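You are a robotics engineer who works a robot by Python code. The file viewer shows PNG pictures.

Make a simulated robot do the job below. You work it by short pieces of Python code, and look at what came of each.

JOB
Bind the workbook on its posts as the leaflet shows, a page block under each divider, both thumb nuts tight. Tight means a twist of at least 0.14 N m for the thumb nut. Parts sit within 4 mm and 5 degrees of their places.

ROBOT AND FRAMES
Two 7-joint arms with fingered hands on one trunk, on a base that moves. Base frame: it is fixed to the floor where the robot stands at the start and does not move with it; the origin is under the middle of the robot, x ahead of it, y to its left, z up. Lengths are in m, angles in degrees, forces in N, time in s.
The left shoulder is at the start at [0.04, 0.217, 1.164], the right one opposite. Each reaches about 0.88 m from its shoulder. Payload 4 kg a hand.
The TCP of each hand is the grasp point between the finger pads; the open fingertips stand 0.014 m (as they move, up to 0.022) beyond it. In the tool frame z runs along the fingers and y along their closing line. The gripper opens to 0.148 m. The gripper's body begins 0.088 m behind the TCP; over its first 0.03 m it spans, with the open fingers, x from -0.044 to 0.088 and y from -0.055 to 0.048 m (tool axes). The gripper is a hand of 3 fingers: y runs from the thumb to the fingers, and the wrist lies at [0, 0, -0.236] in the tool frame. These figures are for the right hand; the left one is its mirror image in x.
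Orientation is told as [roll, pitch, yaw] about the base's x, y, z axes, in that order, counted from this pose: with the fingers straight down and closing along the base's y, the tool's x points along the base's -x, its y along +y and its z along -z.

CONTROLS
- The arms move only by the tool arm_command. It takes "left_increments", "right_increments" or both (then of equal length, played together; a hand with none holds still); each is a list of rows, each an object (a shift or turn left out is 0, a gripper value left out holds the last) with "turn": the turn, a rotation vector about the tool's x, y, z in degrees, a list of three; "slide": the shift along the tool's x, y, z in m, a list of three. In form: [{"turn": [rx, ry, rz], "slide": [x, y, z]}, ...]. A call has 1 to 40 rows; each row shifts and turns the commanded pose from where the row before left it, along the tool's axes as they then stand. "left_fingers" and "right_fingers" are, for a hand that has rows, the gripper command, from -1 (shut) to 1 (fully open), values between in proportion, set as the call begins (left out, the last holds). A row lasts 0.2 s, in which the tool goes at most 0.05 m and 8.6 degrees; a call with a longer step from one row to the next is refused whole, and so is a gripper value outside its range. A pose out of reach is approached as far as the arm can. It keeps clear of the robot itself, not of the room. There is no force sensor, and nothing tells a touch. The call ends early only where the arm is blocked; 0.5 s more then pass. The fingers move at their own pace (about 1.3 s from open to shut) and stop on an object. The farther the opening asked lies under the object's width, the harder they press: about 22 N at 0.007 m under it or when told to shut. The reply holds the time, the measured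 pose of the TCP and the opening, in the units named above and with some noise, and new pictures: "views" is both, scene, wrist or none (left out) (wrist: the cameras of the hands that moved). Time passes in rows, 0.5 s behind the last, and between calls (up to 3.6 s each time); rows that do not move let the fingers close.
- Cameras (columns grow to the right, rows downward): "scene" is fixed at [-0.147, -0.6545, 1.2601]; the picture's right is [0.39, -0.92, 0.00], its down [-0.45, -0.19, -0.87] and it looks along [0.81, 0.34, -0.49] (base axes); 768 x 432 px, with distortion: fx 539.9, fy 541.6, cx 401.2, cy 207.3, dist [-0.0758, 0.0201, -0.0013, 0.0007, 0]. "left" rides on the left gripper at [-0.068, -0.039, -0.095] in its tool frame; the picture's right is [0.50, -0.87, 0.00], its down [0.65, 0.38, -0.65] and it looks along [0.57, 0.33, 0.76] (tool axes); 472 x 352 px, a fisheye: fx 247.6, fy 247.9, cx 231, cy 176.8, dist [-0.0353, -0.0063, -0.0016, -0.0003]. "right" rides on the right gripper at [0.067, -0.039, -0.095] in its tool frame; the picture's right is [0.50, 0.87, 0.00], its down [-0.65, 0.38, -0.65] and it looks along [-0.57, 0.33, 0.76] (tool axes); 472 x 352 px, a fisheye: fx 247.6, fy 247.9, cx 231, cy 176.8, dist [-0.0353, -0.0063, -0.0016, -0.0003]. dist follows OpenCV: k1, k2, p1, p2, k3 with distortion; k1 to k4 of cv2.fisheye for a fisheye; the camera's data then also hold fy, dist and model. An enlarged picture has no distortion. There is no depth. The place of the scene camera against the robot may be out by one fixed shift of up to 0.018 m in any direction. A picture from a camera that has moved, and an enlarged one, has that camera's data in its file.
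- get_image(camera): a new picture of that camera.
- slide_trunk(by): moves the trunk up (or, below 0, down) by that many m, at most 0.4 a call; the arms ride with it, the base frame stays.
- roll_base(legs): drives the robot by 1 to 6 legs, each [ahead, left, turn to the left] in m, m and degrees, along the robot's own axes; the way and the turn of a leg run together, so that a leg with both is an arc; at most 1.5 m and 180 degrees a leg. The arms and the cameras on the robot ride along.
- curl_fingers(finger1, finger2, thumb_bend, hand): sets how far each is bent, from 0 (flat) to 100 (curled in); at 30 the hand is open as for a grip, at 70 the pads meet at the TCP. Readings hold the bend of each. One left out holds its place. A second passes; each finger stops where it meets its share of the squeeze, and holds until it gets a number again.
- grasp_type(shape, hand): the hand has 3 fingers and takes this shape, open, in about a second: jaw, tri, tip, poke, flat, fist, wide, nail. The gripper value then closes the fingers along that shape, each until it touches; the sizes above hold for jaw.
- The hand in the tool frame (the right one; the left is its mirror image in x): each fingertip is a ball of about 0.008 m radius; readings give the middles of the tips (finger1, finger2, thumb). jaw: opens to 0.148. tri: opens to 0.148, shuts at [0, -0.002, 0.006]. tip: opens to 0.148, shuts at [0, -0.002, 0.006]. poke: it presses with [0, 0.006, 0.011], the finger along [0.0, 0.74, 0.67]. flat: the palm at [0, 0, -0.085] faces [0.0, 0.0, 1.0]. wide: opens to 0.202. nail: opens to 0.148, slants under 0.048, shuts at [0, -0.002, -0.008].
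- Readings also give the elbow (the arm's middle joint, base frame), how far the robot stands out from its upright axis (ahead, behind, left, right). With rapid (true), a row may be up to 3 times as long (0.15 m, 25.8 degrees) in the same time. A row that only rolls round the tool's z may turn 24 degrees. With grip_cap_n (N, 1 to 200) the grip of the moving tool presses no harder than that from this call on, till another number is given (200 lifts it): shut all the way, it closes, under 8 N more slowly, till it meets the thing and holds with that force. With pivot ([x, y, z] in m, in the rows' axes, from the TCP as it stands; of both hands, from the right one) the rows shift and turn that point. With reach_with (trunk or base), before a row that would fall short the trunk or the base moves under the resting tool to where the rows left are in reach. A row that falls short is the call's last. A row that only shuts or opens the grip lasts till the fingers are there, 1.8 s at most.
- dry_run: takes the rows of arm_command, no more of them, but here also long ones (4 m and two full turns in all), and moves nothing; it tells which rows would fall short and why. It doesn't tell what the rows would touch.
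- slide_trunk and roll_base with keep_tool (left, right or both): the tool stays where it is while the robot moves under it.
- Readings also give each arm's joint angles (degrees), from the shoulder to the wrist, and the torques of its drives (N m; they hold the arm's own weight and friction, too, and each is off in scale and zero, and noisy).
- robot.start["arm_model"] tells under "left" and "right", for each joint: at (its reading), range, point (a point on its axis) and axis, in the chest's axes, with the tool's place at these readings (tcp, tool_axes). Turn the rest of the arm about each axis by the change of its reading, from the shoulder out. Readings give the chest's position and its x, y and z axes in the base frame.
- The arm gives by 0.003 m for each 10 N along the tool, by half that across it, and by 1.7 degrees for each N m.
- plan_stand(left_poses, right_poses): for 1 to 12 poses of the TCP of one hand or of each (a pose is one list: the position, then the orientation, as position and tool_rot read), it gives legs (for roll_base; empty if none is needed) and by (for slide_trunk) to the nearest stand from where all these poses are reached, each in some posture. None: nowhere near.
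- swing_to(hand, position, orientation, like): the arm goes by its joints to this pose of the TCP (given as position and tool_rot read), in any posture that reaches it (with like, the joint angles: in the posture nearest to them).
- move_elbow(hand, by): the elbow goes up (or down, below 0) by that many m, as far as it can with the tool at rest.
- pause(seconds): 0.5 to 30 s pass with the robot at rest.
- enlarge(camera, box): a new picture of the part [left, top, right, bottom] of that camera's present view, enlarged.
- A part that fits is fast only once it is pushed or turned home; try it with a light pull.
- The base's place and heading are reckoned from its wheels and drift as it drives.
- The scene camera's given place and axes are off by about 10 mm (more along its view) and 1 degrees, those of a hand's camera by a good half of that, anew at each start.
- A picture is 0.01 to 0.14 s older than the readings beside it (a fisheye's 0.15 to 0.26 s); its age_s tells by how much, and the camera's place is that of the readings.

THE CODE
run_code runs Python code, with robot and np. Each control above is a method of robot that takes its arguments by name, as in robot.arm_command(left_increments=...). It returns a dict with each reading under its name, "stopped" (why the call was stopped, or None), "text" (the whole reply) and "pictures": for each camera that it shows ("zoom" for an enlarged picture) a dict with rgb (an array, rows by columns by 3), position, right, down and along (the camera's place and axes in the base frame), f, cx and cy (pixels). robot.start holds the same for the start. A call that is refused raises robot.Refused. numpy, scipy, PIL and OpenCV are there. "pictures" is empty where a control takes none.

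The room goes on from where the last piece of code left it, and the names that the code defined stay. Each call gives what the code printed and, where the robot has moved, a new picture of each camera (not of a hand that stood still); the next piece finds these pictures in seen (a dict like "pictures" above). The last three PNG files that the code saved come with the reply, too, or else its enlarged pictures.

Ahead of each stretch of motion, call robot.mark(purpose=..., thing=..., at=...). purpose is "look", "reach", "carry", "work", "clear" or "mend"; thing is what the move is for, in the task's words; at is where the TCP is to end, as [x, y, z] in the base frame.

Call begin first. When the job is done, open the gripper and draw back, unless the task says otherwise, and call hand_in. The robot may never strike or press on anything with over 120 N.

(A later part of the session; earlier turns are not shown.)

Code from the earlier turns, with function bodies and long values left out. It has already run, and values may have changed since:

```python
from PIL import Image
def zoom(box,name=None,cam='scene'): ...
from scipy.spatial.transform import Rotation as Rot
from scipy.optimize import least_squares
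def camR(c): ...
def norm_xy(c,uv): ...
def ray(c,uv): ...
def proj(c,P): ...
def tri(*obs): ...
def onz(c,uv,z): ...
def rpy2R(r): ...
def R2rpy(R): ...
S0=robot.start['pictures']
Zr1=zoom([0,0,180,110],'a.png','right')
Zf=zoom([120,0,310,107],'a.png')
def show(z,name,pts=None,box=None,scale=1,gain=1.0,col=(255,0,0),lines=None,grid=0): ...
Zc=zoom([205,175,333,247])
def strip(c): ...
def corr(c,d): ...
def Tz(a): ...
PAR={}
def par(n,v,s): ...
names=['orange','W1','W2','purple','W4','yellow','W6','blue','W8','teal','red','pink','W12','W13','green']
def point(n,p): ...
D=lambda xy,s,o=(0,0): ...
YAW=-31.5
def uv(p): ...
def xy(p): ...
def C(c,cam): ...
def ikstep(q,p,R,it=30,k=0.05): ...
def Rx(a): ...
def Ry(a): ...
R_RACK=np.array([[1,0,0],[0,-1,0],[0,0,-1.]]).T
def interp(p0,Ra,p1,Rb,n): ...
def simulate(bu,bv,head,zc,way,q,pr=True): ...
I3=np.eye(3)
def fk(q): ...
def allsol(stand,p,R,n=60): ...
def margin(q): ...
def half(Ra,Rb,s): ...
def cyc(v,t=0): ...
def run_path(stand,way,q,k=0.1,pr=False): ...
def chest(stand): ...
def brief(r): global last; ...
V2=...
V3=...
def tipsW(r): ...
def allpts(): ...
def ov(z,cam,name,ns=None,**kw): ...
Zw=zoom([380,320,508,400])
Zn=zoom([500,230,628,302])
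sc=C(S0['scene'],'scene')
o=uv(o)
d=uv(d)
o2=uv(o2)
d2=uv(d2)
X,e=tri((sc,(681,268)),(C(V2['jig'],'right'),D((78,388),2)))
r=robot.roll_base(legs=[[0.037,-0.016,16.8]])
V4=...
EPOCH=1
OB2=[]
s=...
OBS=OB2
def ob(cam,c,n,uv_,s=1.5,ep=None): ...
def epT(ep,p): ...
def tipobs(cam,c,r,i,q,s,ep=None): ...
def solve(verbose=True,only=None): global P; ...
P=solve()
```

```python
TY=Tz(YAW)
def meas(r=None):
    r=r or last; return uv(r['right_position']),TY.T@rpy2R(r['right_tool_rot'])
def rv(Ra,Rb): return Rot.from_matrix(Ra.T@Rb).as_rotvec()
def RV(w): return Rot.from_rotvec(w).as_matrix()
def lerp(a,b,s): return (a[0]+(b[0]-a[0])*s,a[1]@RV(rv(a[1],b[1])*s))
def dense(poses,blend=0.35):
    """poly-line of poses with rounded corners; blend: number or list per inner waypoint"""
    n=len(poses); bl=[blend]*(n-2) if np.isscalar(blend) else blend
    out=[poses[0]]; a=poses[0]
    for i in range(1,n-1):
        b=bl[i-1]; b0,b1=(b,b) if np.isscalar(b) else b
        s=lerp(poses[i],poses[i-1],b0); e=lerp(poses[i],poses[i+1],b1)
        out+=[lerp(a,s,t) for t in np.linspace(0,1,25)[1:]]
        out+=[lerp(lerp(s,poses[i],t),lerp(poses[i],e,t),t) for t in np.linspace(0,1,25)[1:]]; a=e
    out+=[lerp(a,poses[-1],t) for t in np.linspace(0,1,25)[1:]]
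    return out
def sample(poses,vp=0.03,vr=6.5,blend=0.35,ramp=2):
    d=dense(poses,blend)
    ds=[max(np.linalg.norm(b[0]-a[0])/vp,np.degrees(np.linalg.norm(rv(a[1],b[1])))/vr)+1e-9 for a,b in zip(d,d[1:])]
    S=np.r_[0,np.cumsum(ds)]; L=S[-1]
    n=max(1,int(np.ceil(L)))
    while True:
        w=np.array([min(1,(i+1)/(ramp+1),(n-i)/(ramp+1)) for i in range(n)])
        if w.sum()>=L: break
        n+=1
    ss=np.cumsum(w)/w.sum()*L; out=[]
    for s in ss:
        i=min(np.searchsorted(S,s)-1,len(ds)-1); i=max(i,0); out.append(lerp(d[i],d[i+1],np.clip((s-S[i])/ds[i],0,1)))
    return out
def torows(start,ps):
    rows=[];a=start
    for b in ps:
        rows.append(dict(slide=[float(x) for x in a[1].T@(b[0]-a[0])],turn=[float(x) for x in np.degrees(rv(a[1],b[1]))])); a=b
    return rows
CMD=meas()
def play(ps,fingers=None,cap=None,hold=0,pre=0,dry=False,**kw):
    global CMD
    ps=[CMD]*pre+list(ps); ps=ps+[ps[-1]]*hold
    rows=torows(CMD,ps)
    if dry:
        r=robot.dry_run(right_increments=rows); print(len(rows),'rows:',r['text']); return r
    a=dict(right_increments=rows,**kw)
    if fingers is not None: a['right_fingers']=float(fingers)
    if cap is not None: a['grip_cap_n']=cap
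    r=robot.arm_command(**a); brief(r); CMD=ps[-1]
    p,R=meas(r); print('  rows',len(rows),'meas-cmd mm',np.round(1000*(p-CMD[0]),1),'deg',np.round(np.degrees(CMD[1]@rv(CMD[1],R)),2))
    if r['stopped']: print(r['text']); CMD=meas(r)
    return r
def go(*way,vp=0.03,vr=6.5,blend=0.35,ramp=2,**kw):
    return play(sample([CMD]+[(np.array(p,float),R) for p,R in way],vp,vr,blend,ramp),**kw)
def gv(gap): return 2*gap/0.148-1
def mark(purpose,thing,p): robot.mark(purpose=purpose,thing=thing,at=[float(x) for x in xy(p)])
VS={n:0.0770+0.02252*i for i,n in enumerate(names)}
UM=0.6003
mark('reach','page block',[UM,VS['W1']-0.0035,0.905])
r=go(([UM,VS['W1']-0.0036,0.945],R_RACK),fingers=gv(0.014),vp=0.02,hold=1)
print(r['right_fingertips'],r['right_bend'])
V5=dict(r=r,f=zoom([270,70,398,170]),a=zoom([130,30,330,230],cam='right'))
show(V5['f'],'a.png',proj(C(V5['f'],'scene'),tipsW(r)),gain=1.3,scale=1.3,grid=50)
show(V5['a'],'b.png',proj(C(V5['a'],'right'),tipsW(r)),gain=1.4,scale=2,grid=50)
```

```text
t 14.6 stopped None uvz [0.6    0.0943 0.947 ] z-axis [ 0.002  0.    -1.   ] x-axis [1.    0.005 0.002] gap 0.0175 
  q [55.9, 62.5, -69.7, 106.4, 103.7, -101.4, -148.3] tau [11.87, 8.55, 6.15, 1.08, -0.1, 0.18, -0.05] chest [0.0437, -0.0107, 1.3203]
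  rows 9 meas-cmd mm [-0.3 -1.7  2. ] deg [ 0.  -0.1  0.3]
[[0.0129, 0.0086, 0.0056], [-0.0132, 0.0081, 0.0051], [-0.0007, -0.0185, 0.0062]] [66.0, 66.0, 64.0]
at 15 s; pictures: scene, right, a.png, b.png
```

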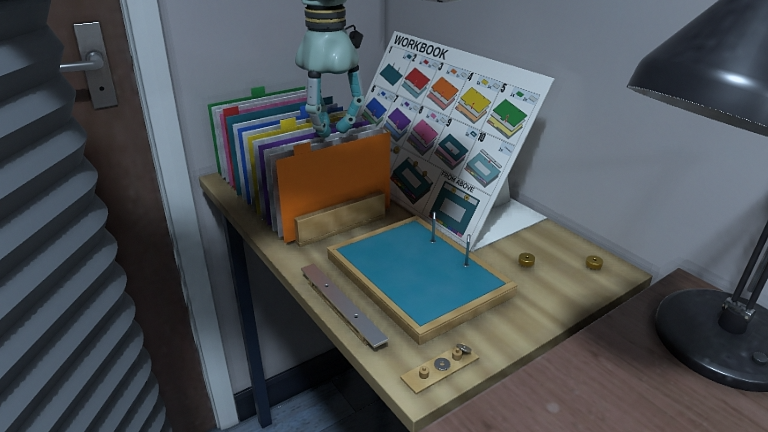

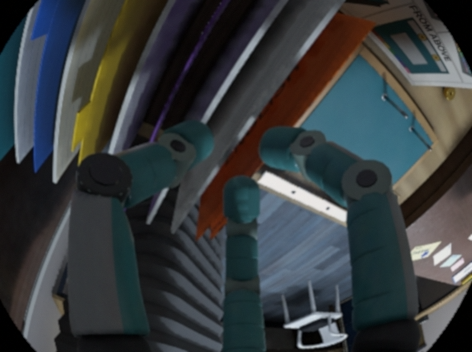

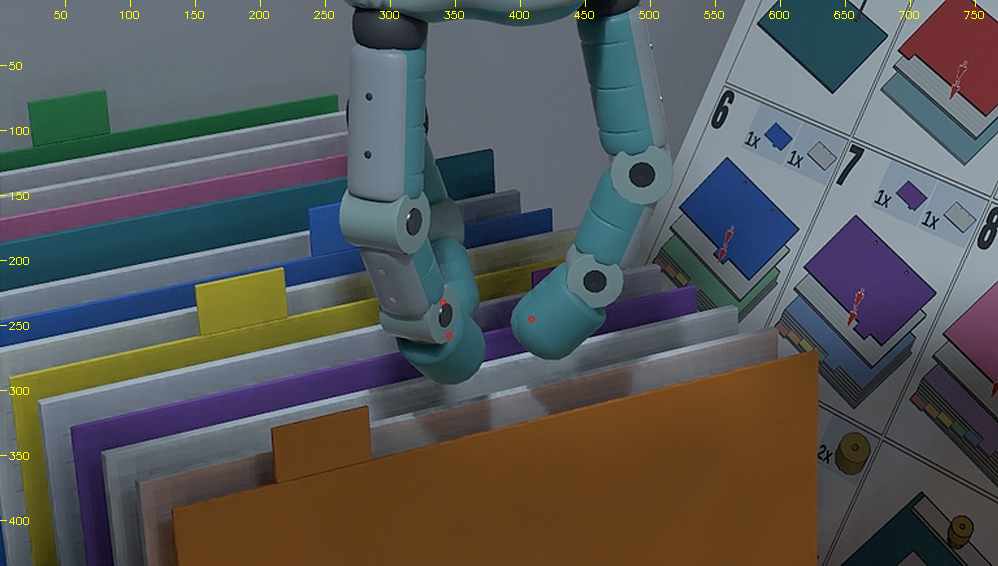

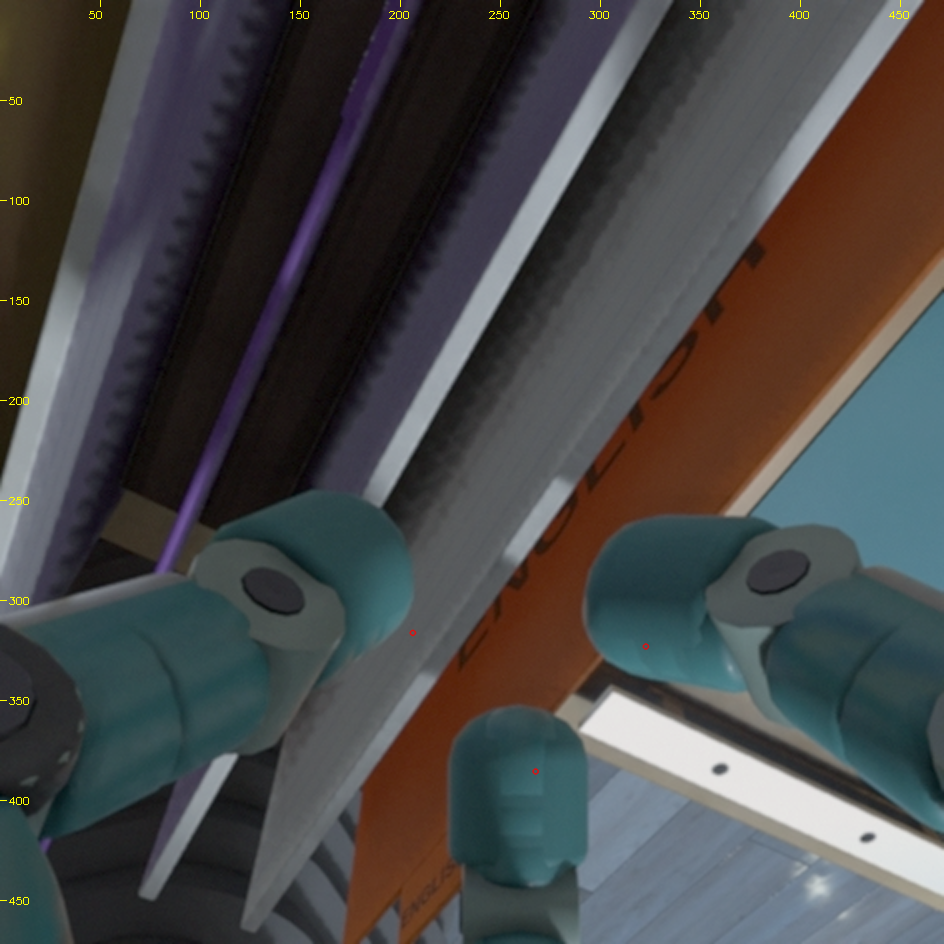

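```python
za=zoom([130,60,210,140],cam='right'); zb=zoom([150,0,260,110],cam='right')
show(za,'a.png',gain=2.6,scale=2,grid=50); show(zb,'b.png',gain=2.6,scale=2,grid=50)
zc=zoom([280,85,380,150]); show(zc,'c.png',proj(C(zc,'scene'),tipsW(last)),gain=1.3,scale=1.3,grid=50)
print(za['f'],zb['f'],zc['f'])
```

```text
1165.9 706.0 3582.6
at 15 s; pictures: a.png, b.png, c.png
```

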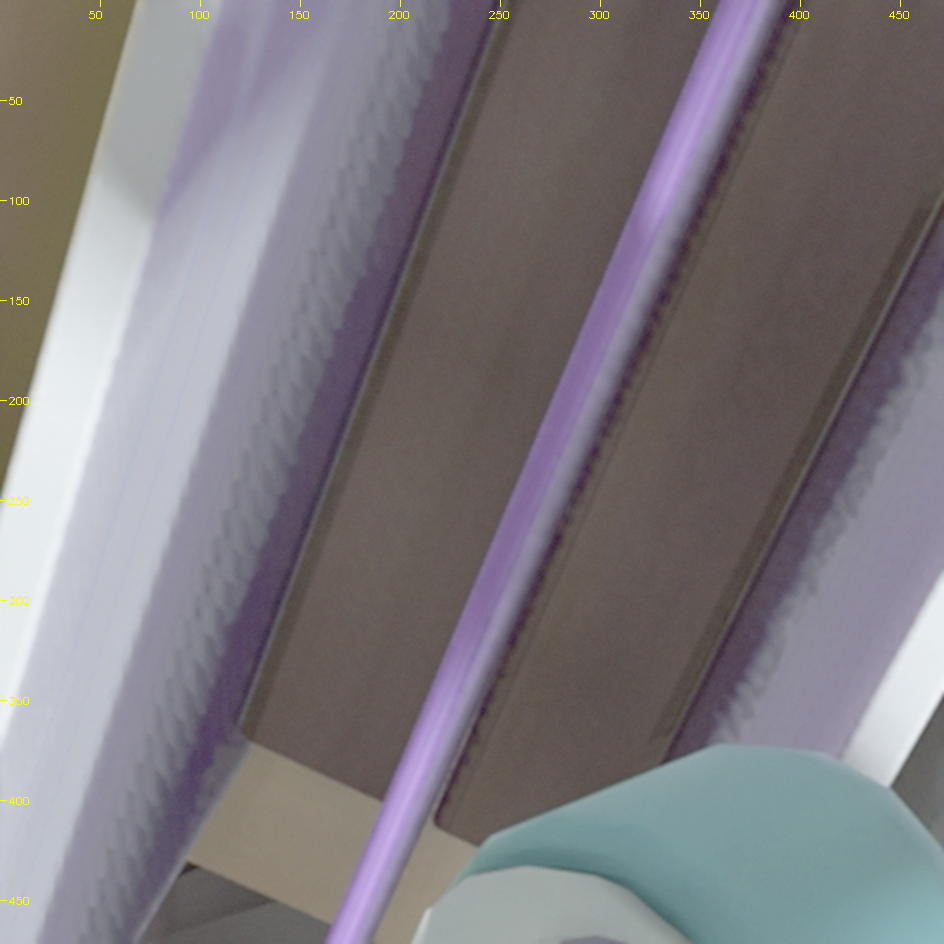

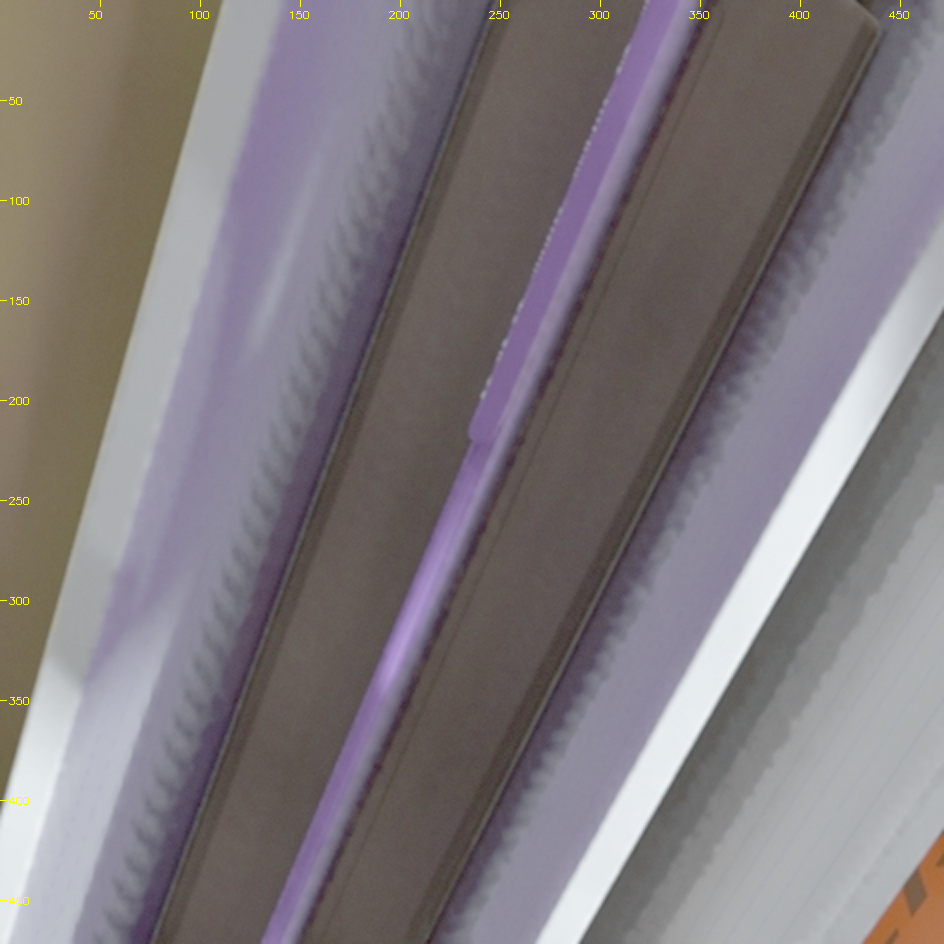

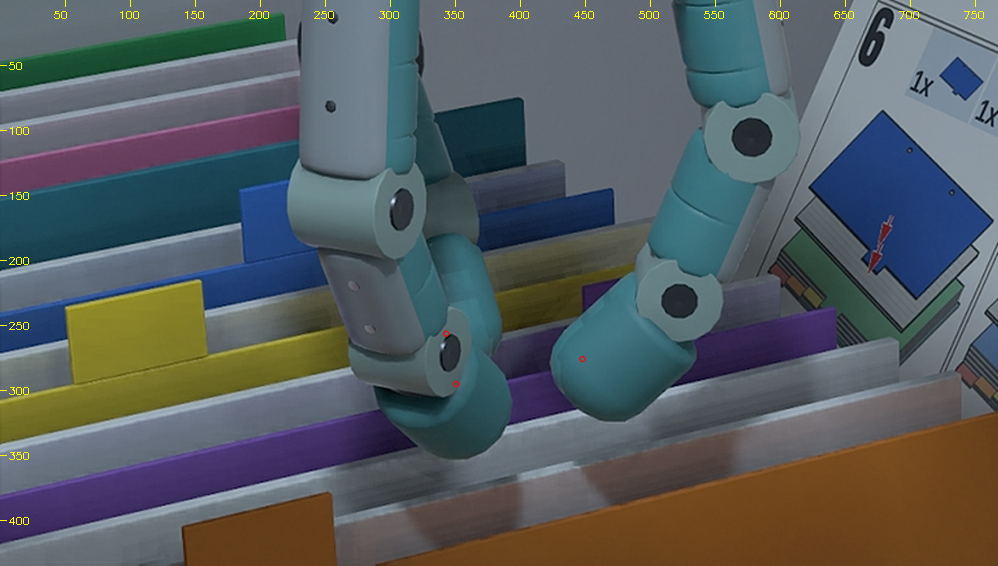

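```python
c=C(za,'right')
for nm,q in [('wall W4|purple left',(243,737)),('wall purple|W2 left',(437,822)),('wall purple|W2 right',(665,765)),('purple top L',(383,800)),('purple top R',(412,812))]:
    print(nm,[uv(onz(c,D(q,2),z))[:2] for z in((0.80,0.81) if 'wall' in nm else (0.915,))])
sc=C(Zc,'scene')
for q in[(752,362),(778,386),(797,566),(801,599)]:
    o,d=ray(sc,D(q,1.4)); o=uv(o); d=uv(d); print(q,[o+d*(v-o[1])/d[1] for v in(0.075,0.060,0.057)])
V5['b']=zoom([5,100,235,260],cam='right'); V5['c']=zoom([310,0,450,160],cam='right')
ov(V5['b'],'right','a.png',ns=[n+'.nt' for n in names],scale=2,gain=1.6,grid=50); ov(V5['c'],'right','b.png',scale=2,gain=1.4,grid=50)
```

```text
wall W4|purple left [array([0.5077, 0.165 ]), array([0.5143, 0.164 ])]
wall purple|W2 left [array([0.5083, 0.1426]), array([0.5149, 0.1425])]
wall purple|W2 right [array([0.5283, 0.1227]), array([0.534 , 0.1235])]
purple top L [array([0.5837, 0.1453])]
purple top R [array([0.5838, 0.1436])]
(752, 362) [array([0.5168, 0.075 , 0.8084]), array([0.5104, 0.06  , 0.8178]), array([0.5091, 0.057 , 0.8197])]
(778, 386) [array([0.5218, 0.075 , 0.8014]), array([0.5152, 0.06  , 0.8109]), array([0.5139, 0.057 , 0.8128])]
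(797, 566) [array([0.5223, 0.075 , 0.7592]), array([0.5157, 0.06  , 0.7696]), array([0.5144, 0.057 , 0.7717])]
(801, 599) [array([0.5225, 0.075 , 0.7513]), array([0.516 , 0.06  , 0.7618]), array([0.5146, 0.057 , 0.764 ])]
at 15 s; pictures: a.png, b.png
```

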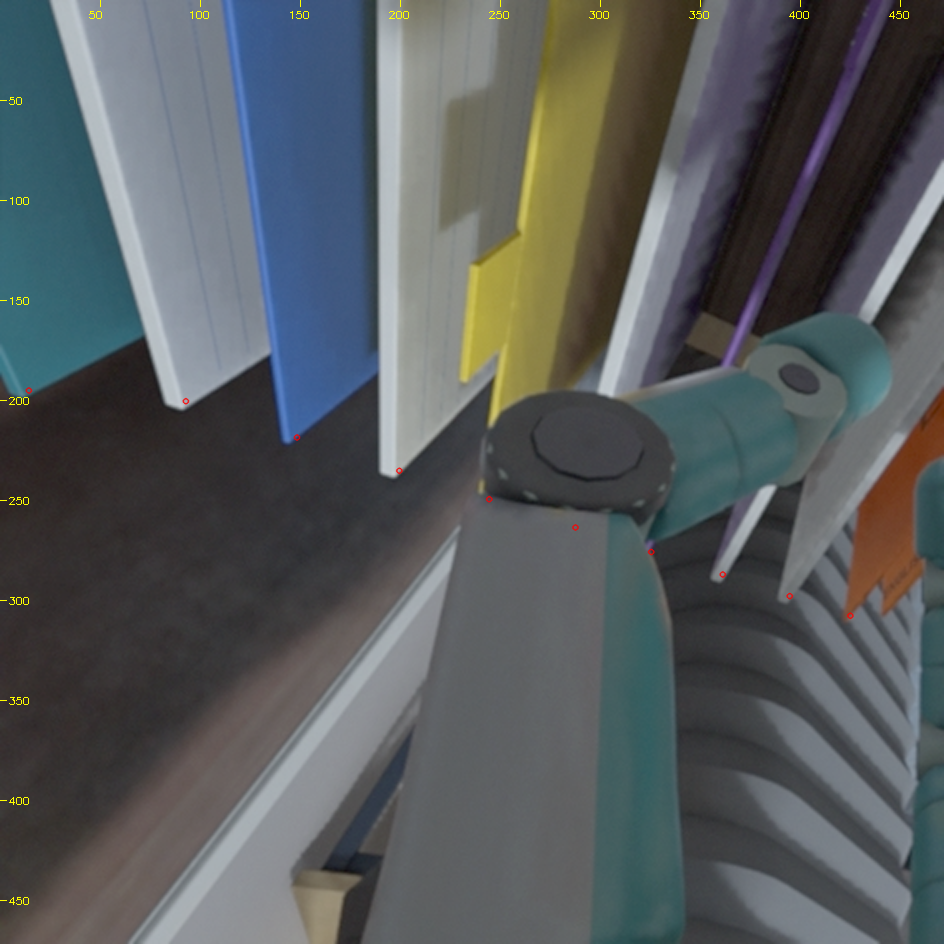

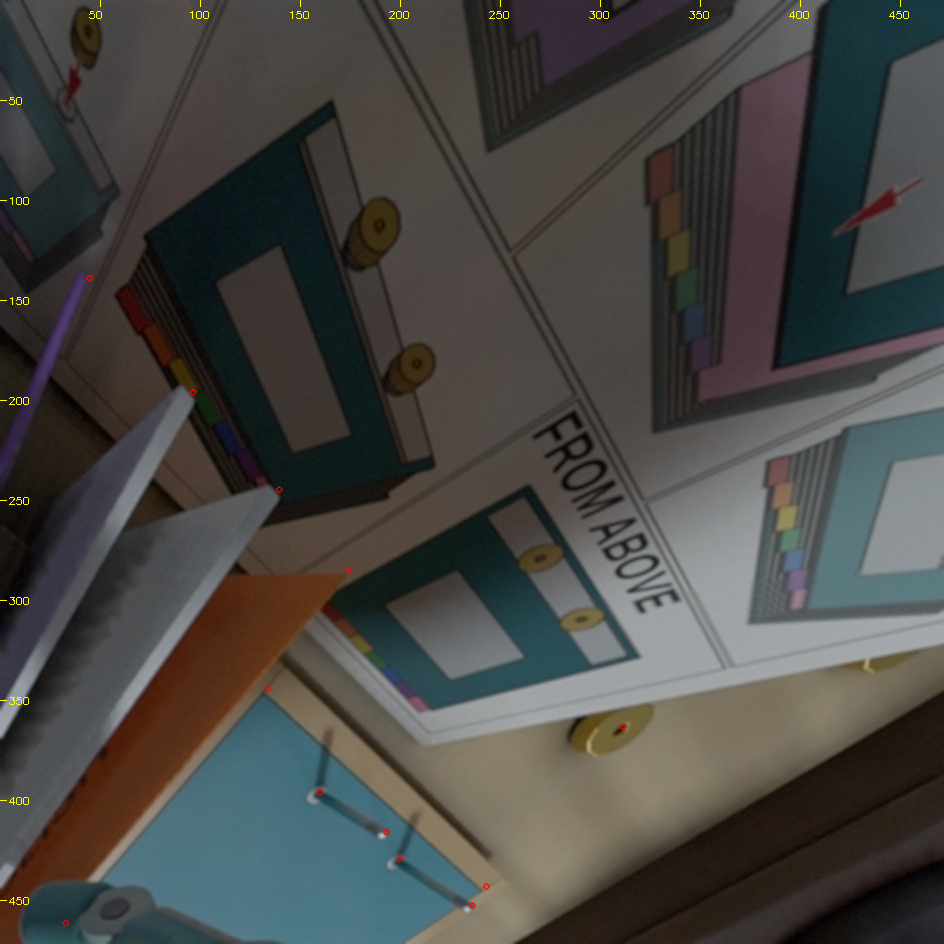

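```python
OBS=[o for o in OBS if not(o[0]=='right' and isinstance(o[2],tuple))]
for n,q in [('teal.nt',(24,397)),('W8.nt',(183,409)),('blue.nt',(292,443)),('W6.nt',(397,477)),('W2.nt',(720,581)),('W1.nt',(788,602)),('orange.nt',(849,616))]: ob('right',V5['b'],n,D(q,2),1)
for n,q in [('purple.ft',(86,277)),('W2.ft',(193,393)),('W1.ft',(278,492)),('orange.ft',(347,574)),('cov.fl',(264,695)),('A.base',(316,796)),('A.tip',(382,835)),('B.base',(396,863)),('B.tip',(468,909)),('nut1',(620,732))]: ob('right',V5['c'],n,D(q,2),1.2)
for n,q in [('barL',(720,769)),('barR',(868,837))]: ob('right',V5['a'],n,D(q,2),1)
P=solve(only=['scene','right','jig','jyaw','ryaw','ru','rz','sw','sh','ep0','tipoff'])
print(uv(P['jig']))
print([ (n,np.round(uv((point(n+'.nt',P)+point(n+'.ft',P))/2),4)) for n in names])
```

```text
rms 0.5687483313665673
scene [-0.0048  0.0076  0.0136 -0.0003  0.0045 -0.0154] [0.0031 0.0014 0.0021 0.0012 0.0032 0.002 ]
right [-0.0076 -0.0041  0.0017 -0.0103  0.0037 -0.0033] [0.0007 0.001  0.0009 0.0014 0.0027 0.0028]
jig [ 0.5296 -0.4513  0.7823] [0.0013 0.0007 0.0013]
jyaw [-31.1694] [0.233]
ryaw [-31.2127] [0.2254]
ru [0.4971] [0.001]
rz [0.7697] [0.0013]
sw [0.2084] [0.0005]
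sh [0.1464] [0.0004]
ep0 [ 0.0028 -0.0007  0.1941] [0.0006 0.0008 0.0743]
tipoff [ 0.0008 -0.0003] [0.0005 0.001 ]
[ 0.6873 -0.1081  0.7823]
[('orange', array([0.601 , 0.0782, 0.9161])), ('W1', array([0.6009, 0.1001, 0.9161])), ('W2', array([0.6008, 0.1226, 0.9161])), ('purple', array([0.6005, 0.145 , 0.9161])), ('W4', array([0.6005, 0.1668, 0.9161])), ('yellow', array([0.6005, 0.1897, 0.9161])), ('W6', array([0.6001, 0.2116, 0.9161])), ('blue', array([0.6001, 0.2347, 0.9161])), ('W8', array([0.6   , 0.2569, 0.9161])), ('teal', array([0.6   , 0.2795, 0.9244])), ('red', array([0.5999, 0.3018, 0.9161])), ('pink', array([0.5998, 0.3244, 0.9161])), ('W12', array([0.5997, 0.3472, 0.9161])), ('W13', array([0.5997, 0.3703, 0.9161])), ('green', array([0.5996, 0.3921, 0.9161]))]
at 15 s; pictures: none, as the robot has not moved
```

```python
for i in range(4):
    r=robot.pause(seconds=0.5); c=robot.get_image(camera='right')['pictures']['right']
    p,R=meas(r); Rw=rpy2R(r['right_tool_rot'])
    print(p,r['right_tool_rot'],r['right_joint angles'],'cam in tool',Rw.T@(c['position']-np.array(r['right_position'])),c['position'],c['along'],r['right_finger_gap'],r['right_joint torques'])
last=r
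print(V5['b']['position'],V5['b']['along'])
```

```text
[0.5999 0.0941 0.947 ] [0.0, 0.1, 148.8] [55.9, 62.5, -69.7, 106.4, 103.7, -101.4, -148.3] cam in tool [ 0.0689 -0.0415 -0.0939] [ 0.641  -0.2333  1.041 ] [-0.6507  0.0143 -0.7592] 0.0136 [11.97, 8.45, 6.68, 1.28, -0.02, 0.19, -0.09]
[0.6001 0.0941 0.9471] [0.0, 0.1, 148.8] [55.9, 62.5, -69.7, 106.4, 103.7, -101.4, -148.3] cam in tool [ 0.0688 -0.0415 -0.0939] [ 0.641  -0.2334  1.0411] [-0.6507  0.0144 -0.7593] 0.014 [11.4, 7.65, 6.75, 1.73, 0.05, 0.09, -0.03]
[0.6001 0.0941 0.9471] [0.0, 0.1, 148.8] [55.9, 62.5, -69.7, 106.4, 103.7, -101.4, -148.3] cam in tool [ 0.0688 -0.0415 -0.0939] [ 0.641  -0.2334  1.0411] [-0.6506  0.0144 -0.7593] 0.014 [11.69, 7.38, 6.36, 1.45, -0.04, 0.2, 0.04]
[0.6001 0.0941 0.9471] [0.0, 0.1, 148.8] [55.9, 62.5, -69.7, 106.4, 103.7, -101.4, -148.3] cam in tool [ 0.0688 -0.0415 -0.0939] [ 0.641  -0.2334  1.0411] [-0.6507  0.0144 -0.7593] 0.014 [11.79, 7.34, 5.64, 1.12, 0.01, 0.2, 0.07]
[ 0.641  -0.2332  1.041 ] [-0.6507  0.0143 -0.7592]
at 17 s; pictures: scene, right
```

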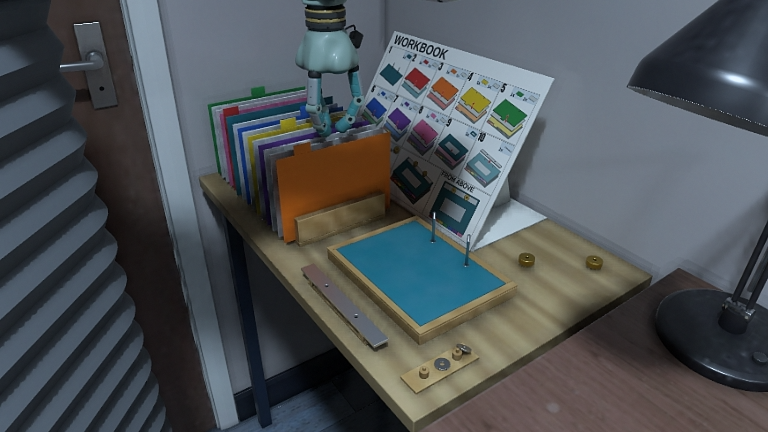

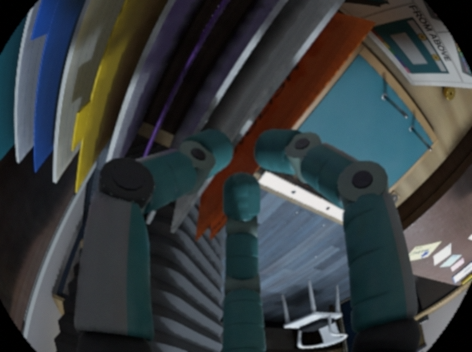

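```python
def camtool(c,r):
    Rw=rpy2R(r['right_tool_rot']); return Rw.T@(c['position']-np.array(r['right_position'])),Rw.T@camR(c)
ref=camtool(S0['right'],robot.start)[1]
for nm,c,r in[('0',S0['right'],robot.start),('2',V2['full'],V2['r']),('3',V3['a'],V3['r']),('4',V4['a'],V4['r']),('5',V5['b'],V5['r'])]:
    t,R=camtool(c,r); 
    o=np.array(r['chest position']); Rc=np.array(r['chest axes']).T; p,Rf,_,_=fk(r['right_joint angles'])
    print(nm,t,np.degrees(Rot.from_matrix(R@ref.T).as_rotvec()),'read-fk',np.array(r['right_position'])-(o+Rc@p),np.degrees(Rot.from_matrix(rpy2R(r['right_tool_rot'])@(Rc@Rf).T).as_rotvec()))
```

```text
0 [ 0.0671 -0.0379 -0.0952] [0. 0. 0.] read-fk [ 0.0042  0.0002 -0.0021] [ 0.0087  0.1128 -0.0088]
2 [ 0.0657 -0.0378 -0.0946] [0.0732 0.1356 0.05  ] read-fk [ 0.0036 -0.001  -0.0029] [0.0686 0.1868 0.0459]
3 [ 0.068  -0.0405 -0.0941] [ 0.0145 -0.0071  0.0698] read-fk [ 0.0024 -0.0008 -0.0036] [0.0455 0.2177 0.0935]
4 [ 0.0687 -0.0407 -0.0953] [ 0.0222  0.1556 -0.0506] read-fk [ 0.0035 -0.0002 -0.0036] [-0.0159  0.207  -0.0041]
5 [ 0.0688 -0.0415 -0.0939] [0.1789 0.0455 0.0646] read-fk [ 0.002   0.0003 -0.002 ] [-0.1424  0.2132  0.0052]
at 17 s; pictures: none, as the robot has not moved
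```

```python
views=[(S0['right'],robot.start),(V2['full'],V2['r']),(V3['a'],V3['r']),(V4['a'],V4['r']),(V5['b'],V5['r'])]
Tm=np.array([0.0675,-0.0395,-0.0946]); Rm=Rot.from_matrix([camtool(c,r)[1] for c,r in views]).mean().as_matrix()
def fromreading(c,r,mode='tcp'):
    if mode=='tcp': p=np.array(r['right_position']); R=rpy2R(r['right_tool_rot'])
    else:
        o=np.array(r['chest position']); Rc=np.array(r['chest axes']).T; p,Rf,_,_=fk(r['right_joint angles']); p=o+Rc@p; R=Rc@Rf
    o=dict(c); o['position']=p+R@Tm; o['right'],o['down'],o['along']=(R@Rm).T; return o
OBS_cam=list(OBS); Pc=dict(P)
par('sw',.21,.0003); par('sh',.148,.0003); par('postS',.08,.0001)
for mode in('cam','tcp','fk'):
    OBS=[]
    for o in OBS_cam:
        if o[0]=='right' and mode!='cam':
            r=min(views,key=lambda v:np.linalg.norm(v[0]['position']-o[1]['position']))[1]
            o=(o[0],fromreading(o[1],r,mode))+o[2:]
        OBS.append(o)
    print(mode); P=solve(only=['scene','right','jyaw','ryaw','sw','sh','ep0','tipoff']); print(uv(P['jig']),uv((point('W2.nt',P)+point('W2.ft',P))/2))
```

```text
cam
rms 0.6052772158324603
scene [-0.0052  0.0086  0.0083 -0.0009  0.006  -0.0146] [0.0031 0.0014 0.0016 0.0012 0.0032 0.002 ]
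right [-0.0068 -0.004   0.0016 -0.0099  0.0024 -0.0029] [0.0007 0.001  0.0009 0.0014 0.0027 0.0028]
jyaw [-31.2512] [0.2311]
ryaw [-31.3148] [0.2225]
sw [0.2096] [0.0003]
sh [0.1475] [0.0003]
ep0 [ 0.0023 -0.001   0.1721] [0.0006 0.0008 0.074 ]
tipoff [ 0.0013 -0.0003] [0.0005 0.001 ]
[ 0.6876 -0.1098  0.7806] [0.6009 0.1221 0.9155]
tcp
rms 0.706934343177287
scene [-0.0076  0.0091  0.0061 -0.0016  0.0083 -0.0131] [0.0031 0.0014 0.0017 0.0012 0.0032 0.002 ]
right [-0.0068 -0.0029  0.0023 -0.0085  0.0015  0.0005] [0.0007 0.001  0.0009 0.0015 0.0027 0.0028]
jyaw [-31.4129] [0.2343]
ryaw [-31.5555] [0.2255]
sw [0.2093] [0.0004]
sh [0.1475] [0.0003]
ep0 [ 0.0007 -0.0009  0.1569] [0.0006 0.0008 0.0757]
tipoff [ 0.0013 -0.0003] [0.0005 0.001 ]
[ 0.6849 -0.1123  0.7813] [0.599  0.1195 0.9159]
fk
rms 0.6665337728814387
  big right blue.ft [184. 356.] [-0.705   2.7043]
scene [-0.0014  0.0104  0.0023 -0.0013  0.0012 -0.0155] [0.0033 0.0014 0.0016 0.0011 0.0034 0.0021]
right [-0.0073 -0.0026  0.0043 -0.0047  0.006  -0.0021] [0.0007 0.001  0.0009 0.0014 0.0028 0.0029]
jyaw [-31.0784] [0.2407]
ryaw [-31.2491] [0.2314]
sw [0.2096] [0.0003]
sh [0.1478] [0.0003]
ep0 [-0.     -0.0033  0.2467] [0.0007 0.0008 0.0749]
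tipoff [ 0.0017 -0.0003] [0.0005 0.001 ]
[ 0.6842 -0.1142  0.7813] [0.5966 0.1175 0.9164]
at 17 s; pictures: none, as the robot has not moved
```

```python
OBS=[]
for o in OBS_cam:
    if o[0]=='right':
        r=min(views,key=lambda v:np.linalg.norm(v[0]['position']-o[1]['position']))[1]
        o=(o[0],fromreading(o[1],r))+o[2:]
    OBS.append(o)
P=solve(False)
VS={n:0.0763+0.02250*i for i,n in enumerate(names)}
CMD=meas()
BOXR=[262,100,390,172]
ref0=zoom(BOXR)
mark('reach','page block',[0.6,VS['W2']-0.004,0.916])
r=go(([0.5995,VS['W2']-0.004,0.943],R_RACK),([0.5995,VS['W2']-0.004,0.9205],R_RACK),vp=0.008,blend=0.3,hold=1)
print(r['right_fingertips'])
z=zoom(BOXR); zh=zoom([170,90,310,230],cam='right')
show(ref0,'a.png',gain=1.4,scale=1.3,grid=50); show(z,'b.png',gain=1.4,scale=1.3,grid=50); show(zh,'c.png',gain=1.6,scale=2,grid=50)
```

```text
t 18.6 stopped None uvz [0.5997 0.1182 0.9186] z-axis [ 0.  0. -1.] x-axis [ 1.    -0.003  0.   ] gap 0.0141 
  q [54.3, 57.8, -70.1, 101.6, 100.3, -99.7, -148.8] tau [12.32, 7.1, 6.18, 1.69, -0.22, 0.36, -0.16] chest [0.0438, -0.0106, 1.3203]
  rows 9 meas-cmd mm [ 0.2  0.9 -1.9] deg [ 0.   0.  -0.2]
[[0.0131, 0.0085, 0.0063], [-0.0133, 0.008, 0.0053], [-0.0002, -0.0157, 0.006]]
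at 19 s; pictures: scene, right, a.png, b.png, c.png
```

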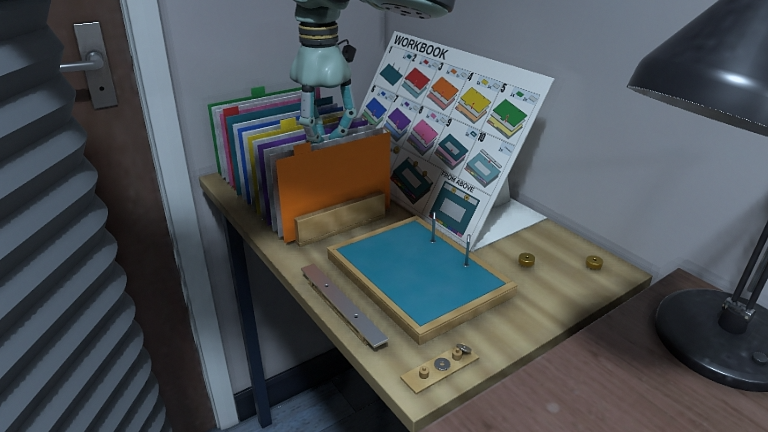

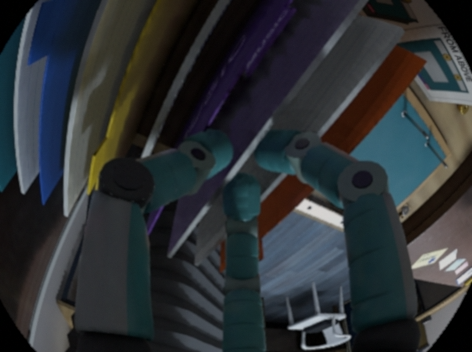

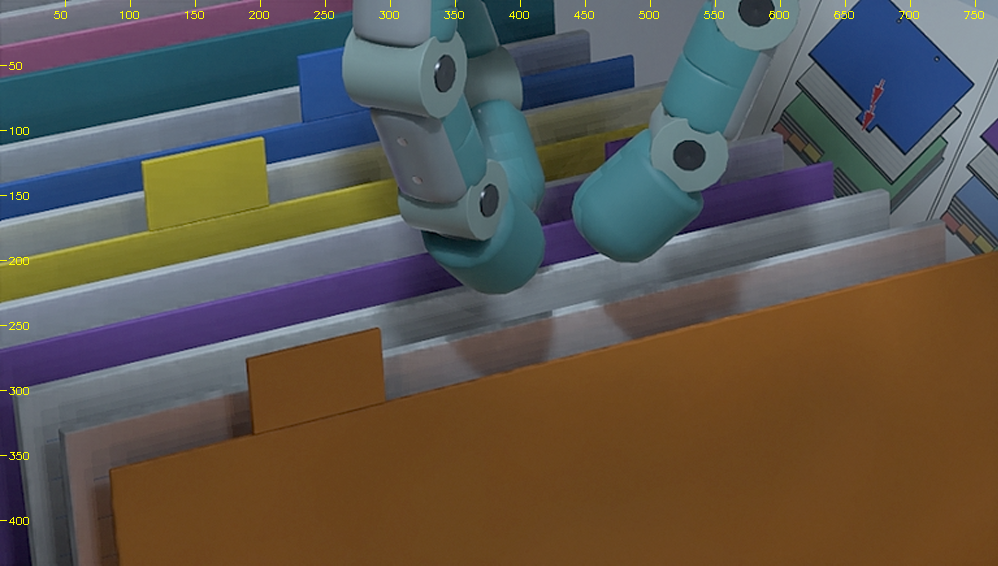

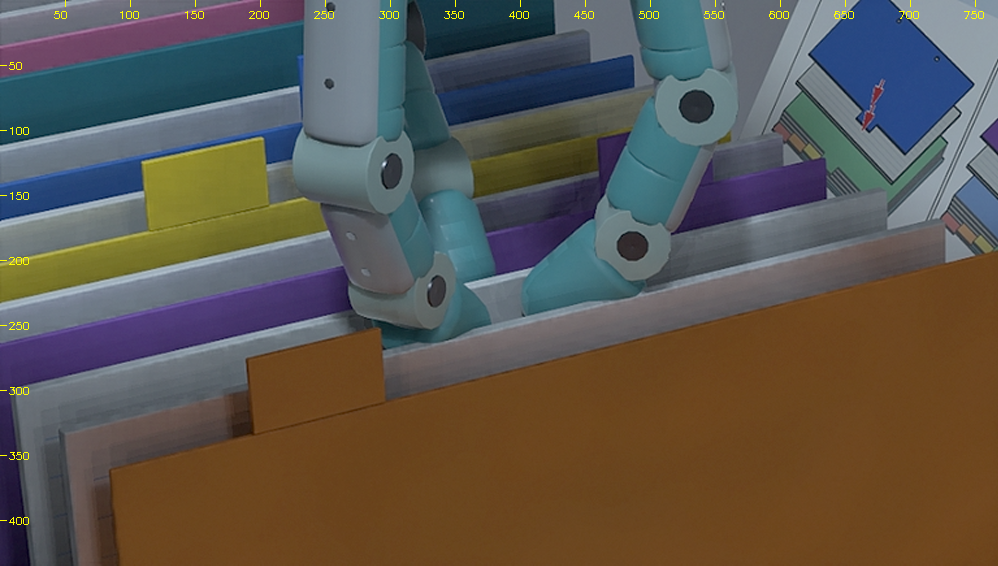

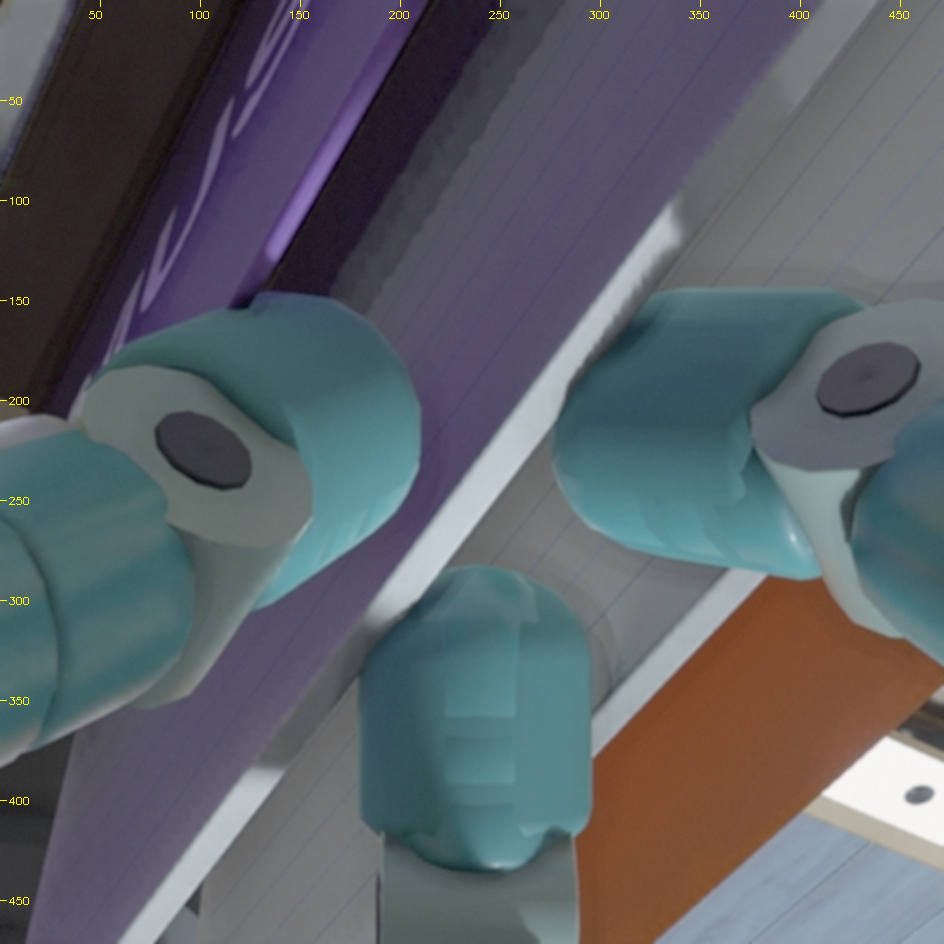

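```python
CMD=meas()
r=go(([0.5997,0.1162,0.9150],R_RACK),vp=0.002,fingers=gv(0.0105),pre=2,hold=2,ramp=0)
print(r['right_fingertips'])
z=zoom(BOXR); zh=zoom([170,90,310,230],cam='right')
show(z,'b.png',gain=1.4,scale=1.3,grid=50); show(zh,'c.png',gain=1.6,scale=2,grid=50)
```

```text
t 20.6 stopped None uvz [0.5979 0.1161 0.9154] z-axis [ 0.  0. -1.] x-axis [ 1.    -0.003  0.   ] gap 0.0093 
  q [53.7, 57.8, -70.0, 101.4, 99.7, -99.1, -149.2] tau [12.16, 6.96, 6.3, 1.63, 0.01, 0.21, -0.04] chest [0.0437, -0.0106, 1.3203]
  rows 7 meas-cmd mm [-1.8 -0.1  0.4] deg [ 0.   0.  -0.2]
[[0.0082, 0.005, 0.0044], [-0.0101, 0.0055, 0.0047], [0.0007, -0.0118, 0.0063]]
at 21 s; pictures: scene, right, b.png, c.png
```

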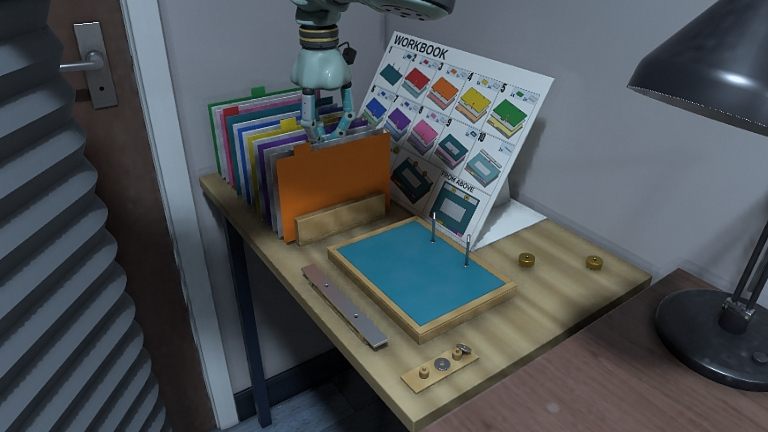

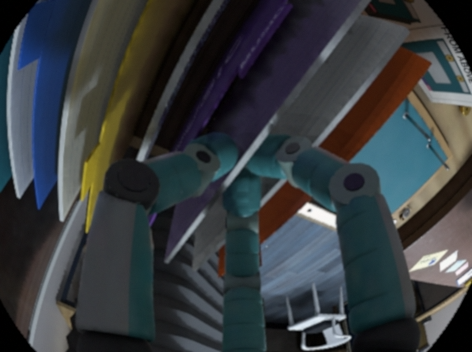

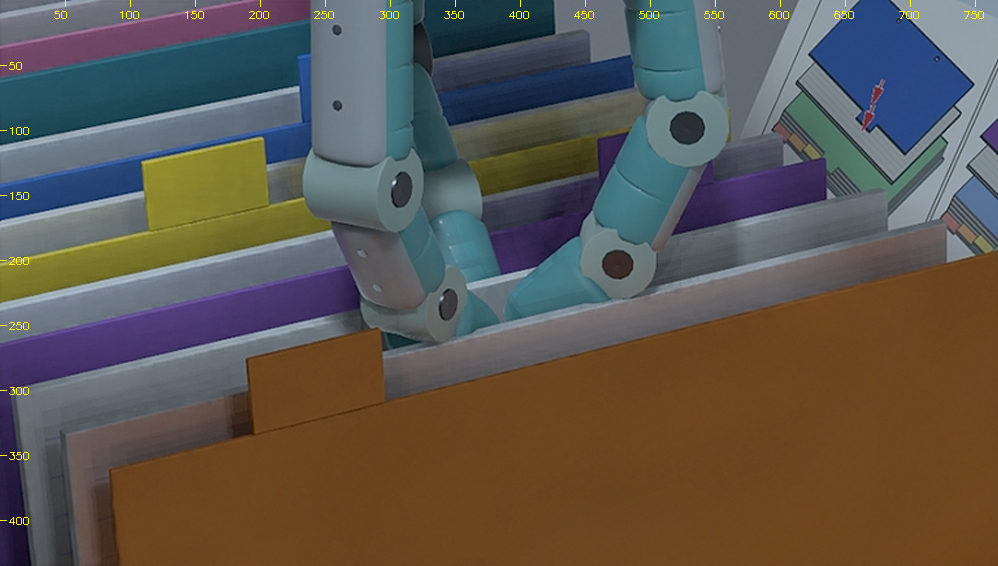

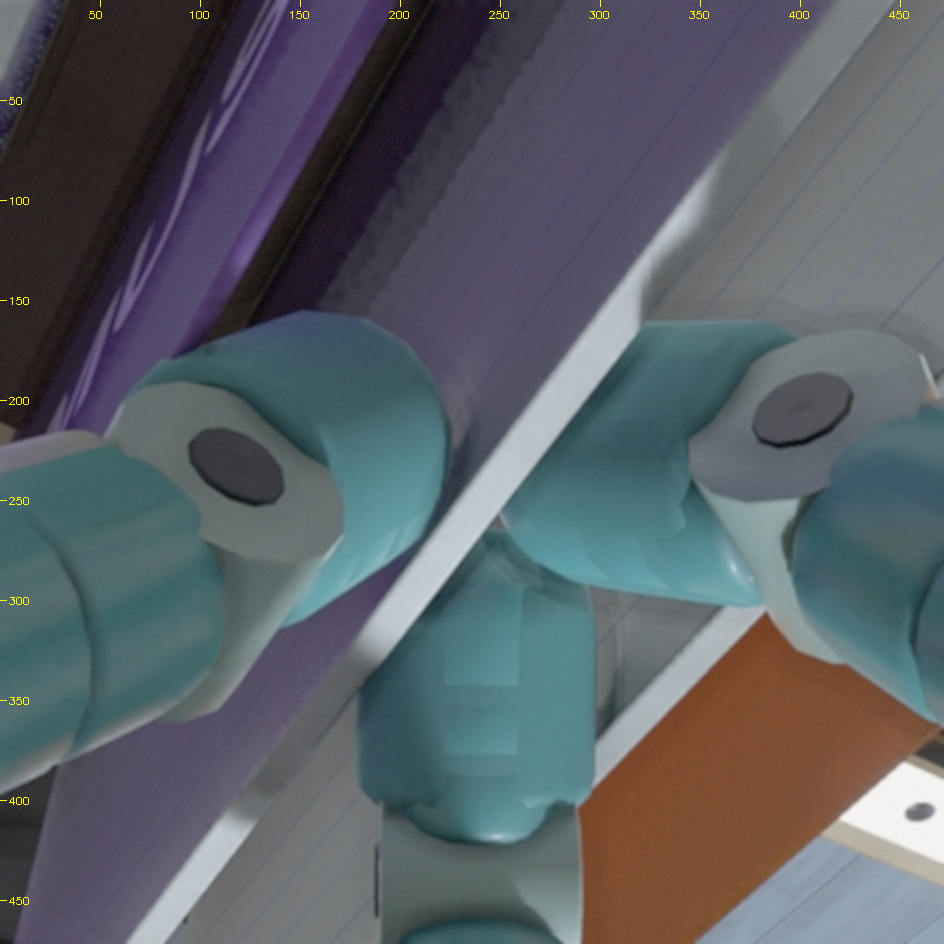

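```python
r=play([CMD],fingers=-1,hold=2); print(r['right_fingertips'])
zh0=zoom([170,90,310,230],cam='right')
mark('carry','page block',[0.556,-0.112,0.85])
r=go(([0.5997,0.117,0.965],R_RACK),vp=0.012); print(r['right_fingertips'])
zh=zoom([170,90,310,230],cam='right')
show(zh0,'b.png',gain=1.6,scale=2,grid=50); show(zh,'c.png',gain=1.6,scale=2,grid=50)
```

```text
t 21.5 stopped None uvz [0.5977 0.1163 0.9149] z-axis [ 0.  0. -1.] x-axis [ 1.    -0.003  0.   ] gap 0.0104 
  q [53.7, 57.8, -70.0, 101.4, 99.6, -99.1, -149.3] tau [13.14, 7.26, 6.39, 1.69, -0.02, 0.1, -0.04] chest [0.0439, -0.0106, 1.3203]
  rows 3 meas-cmd mm [-2.   0.1 -0.1] deg [ 0.   0.  -0.2]
[[0.0044, 0.0043, 0.0028], [-0.0045, 0.0045, 0.0033], [-0.0003, -0.0095, 0.0035]]
t 23.5 stopped None uvz [0.6002 0.117  0.966 ] z-axis [ 0.  0. -1.] x-axis [ 1.    -0.003  0.   ] gap 0.0104 
  q [60.0, 60.0, -70.3, 105.3, 107.4, -105.6, -144.7] tau [13.34, 6.95, 6.57, 1.27, 0.09, 0.03, -0.05] chest [0.044, -0.0106, 1.3203]
  rows 7 meas-cmd mm [ 0.5 -0.   1. ] deg [ 0.   0.  -0.2]
[[0.0044, 0.0043, 0.0028], [-0.0045, 0.0045, 0.0033], [-0.0003, -0.0095, 0.0035]]
at 23 s; pictures: scene, right, b.png, c.png
```

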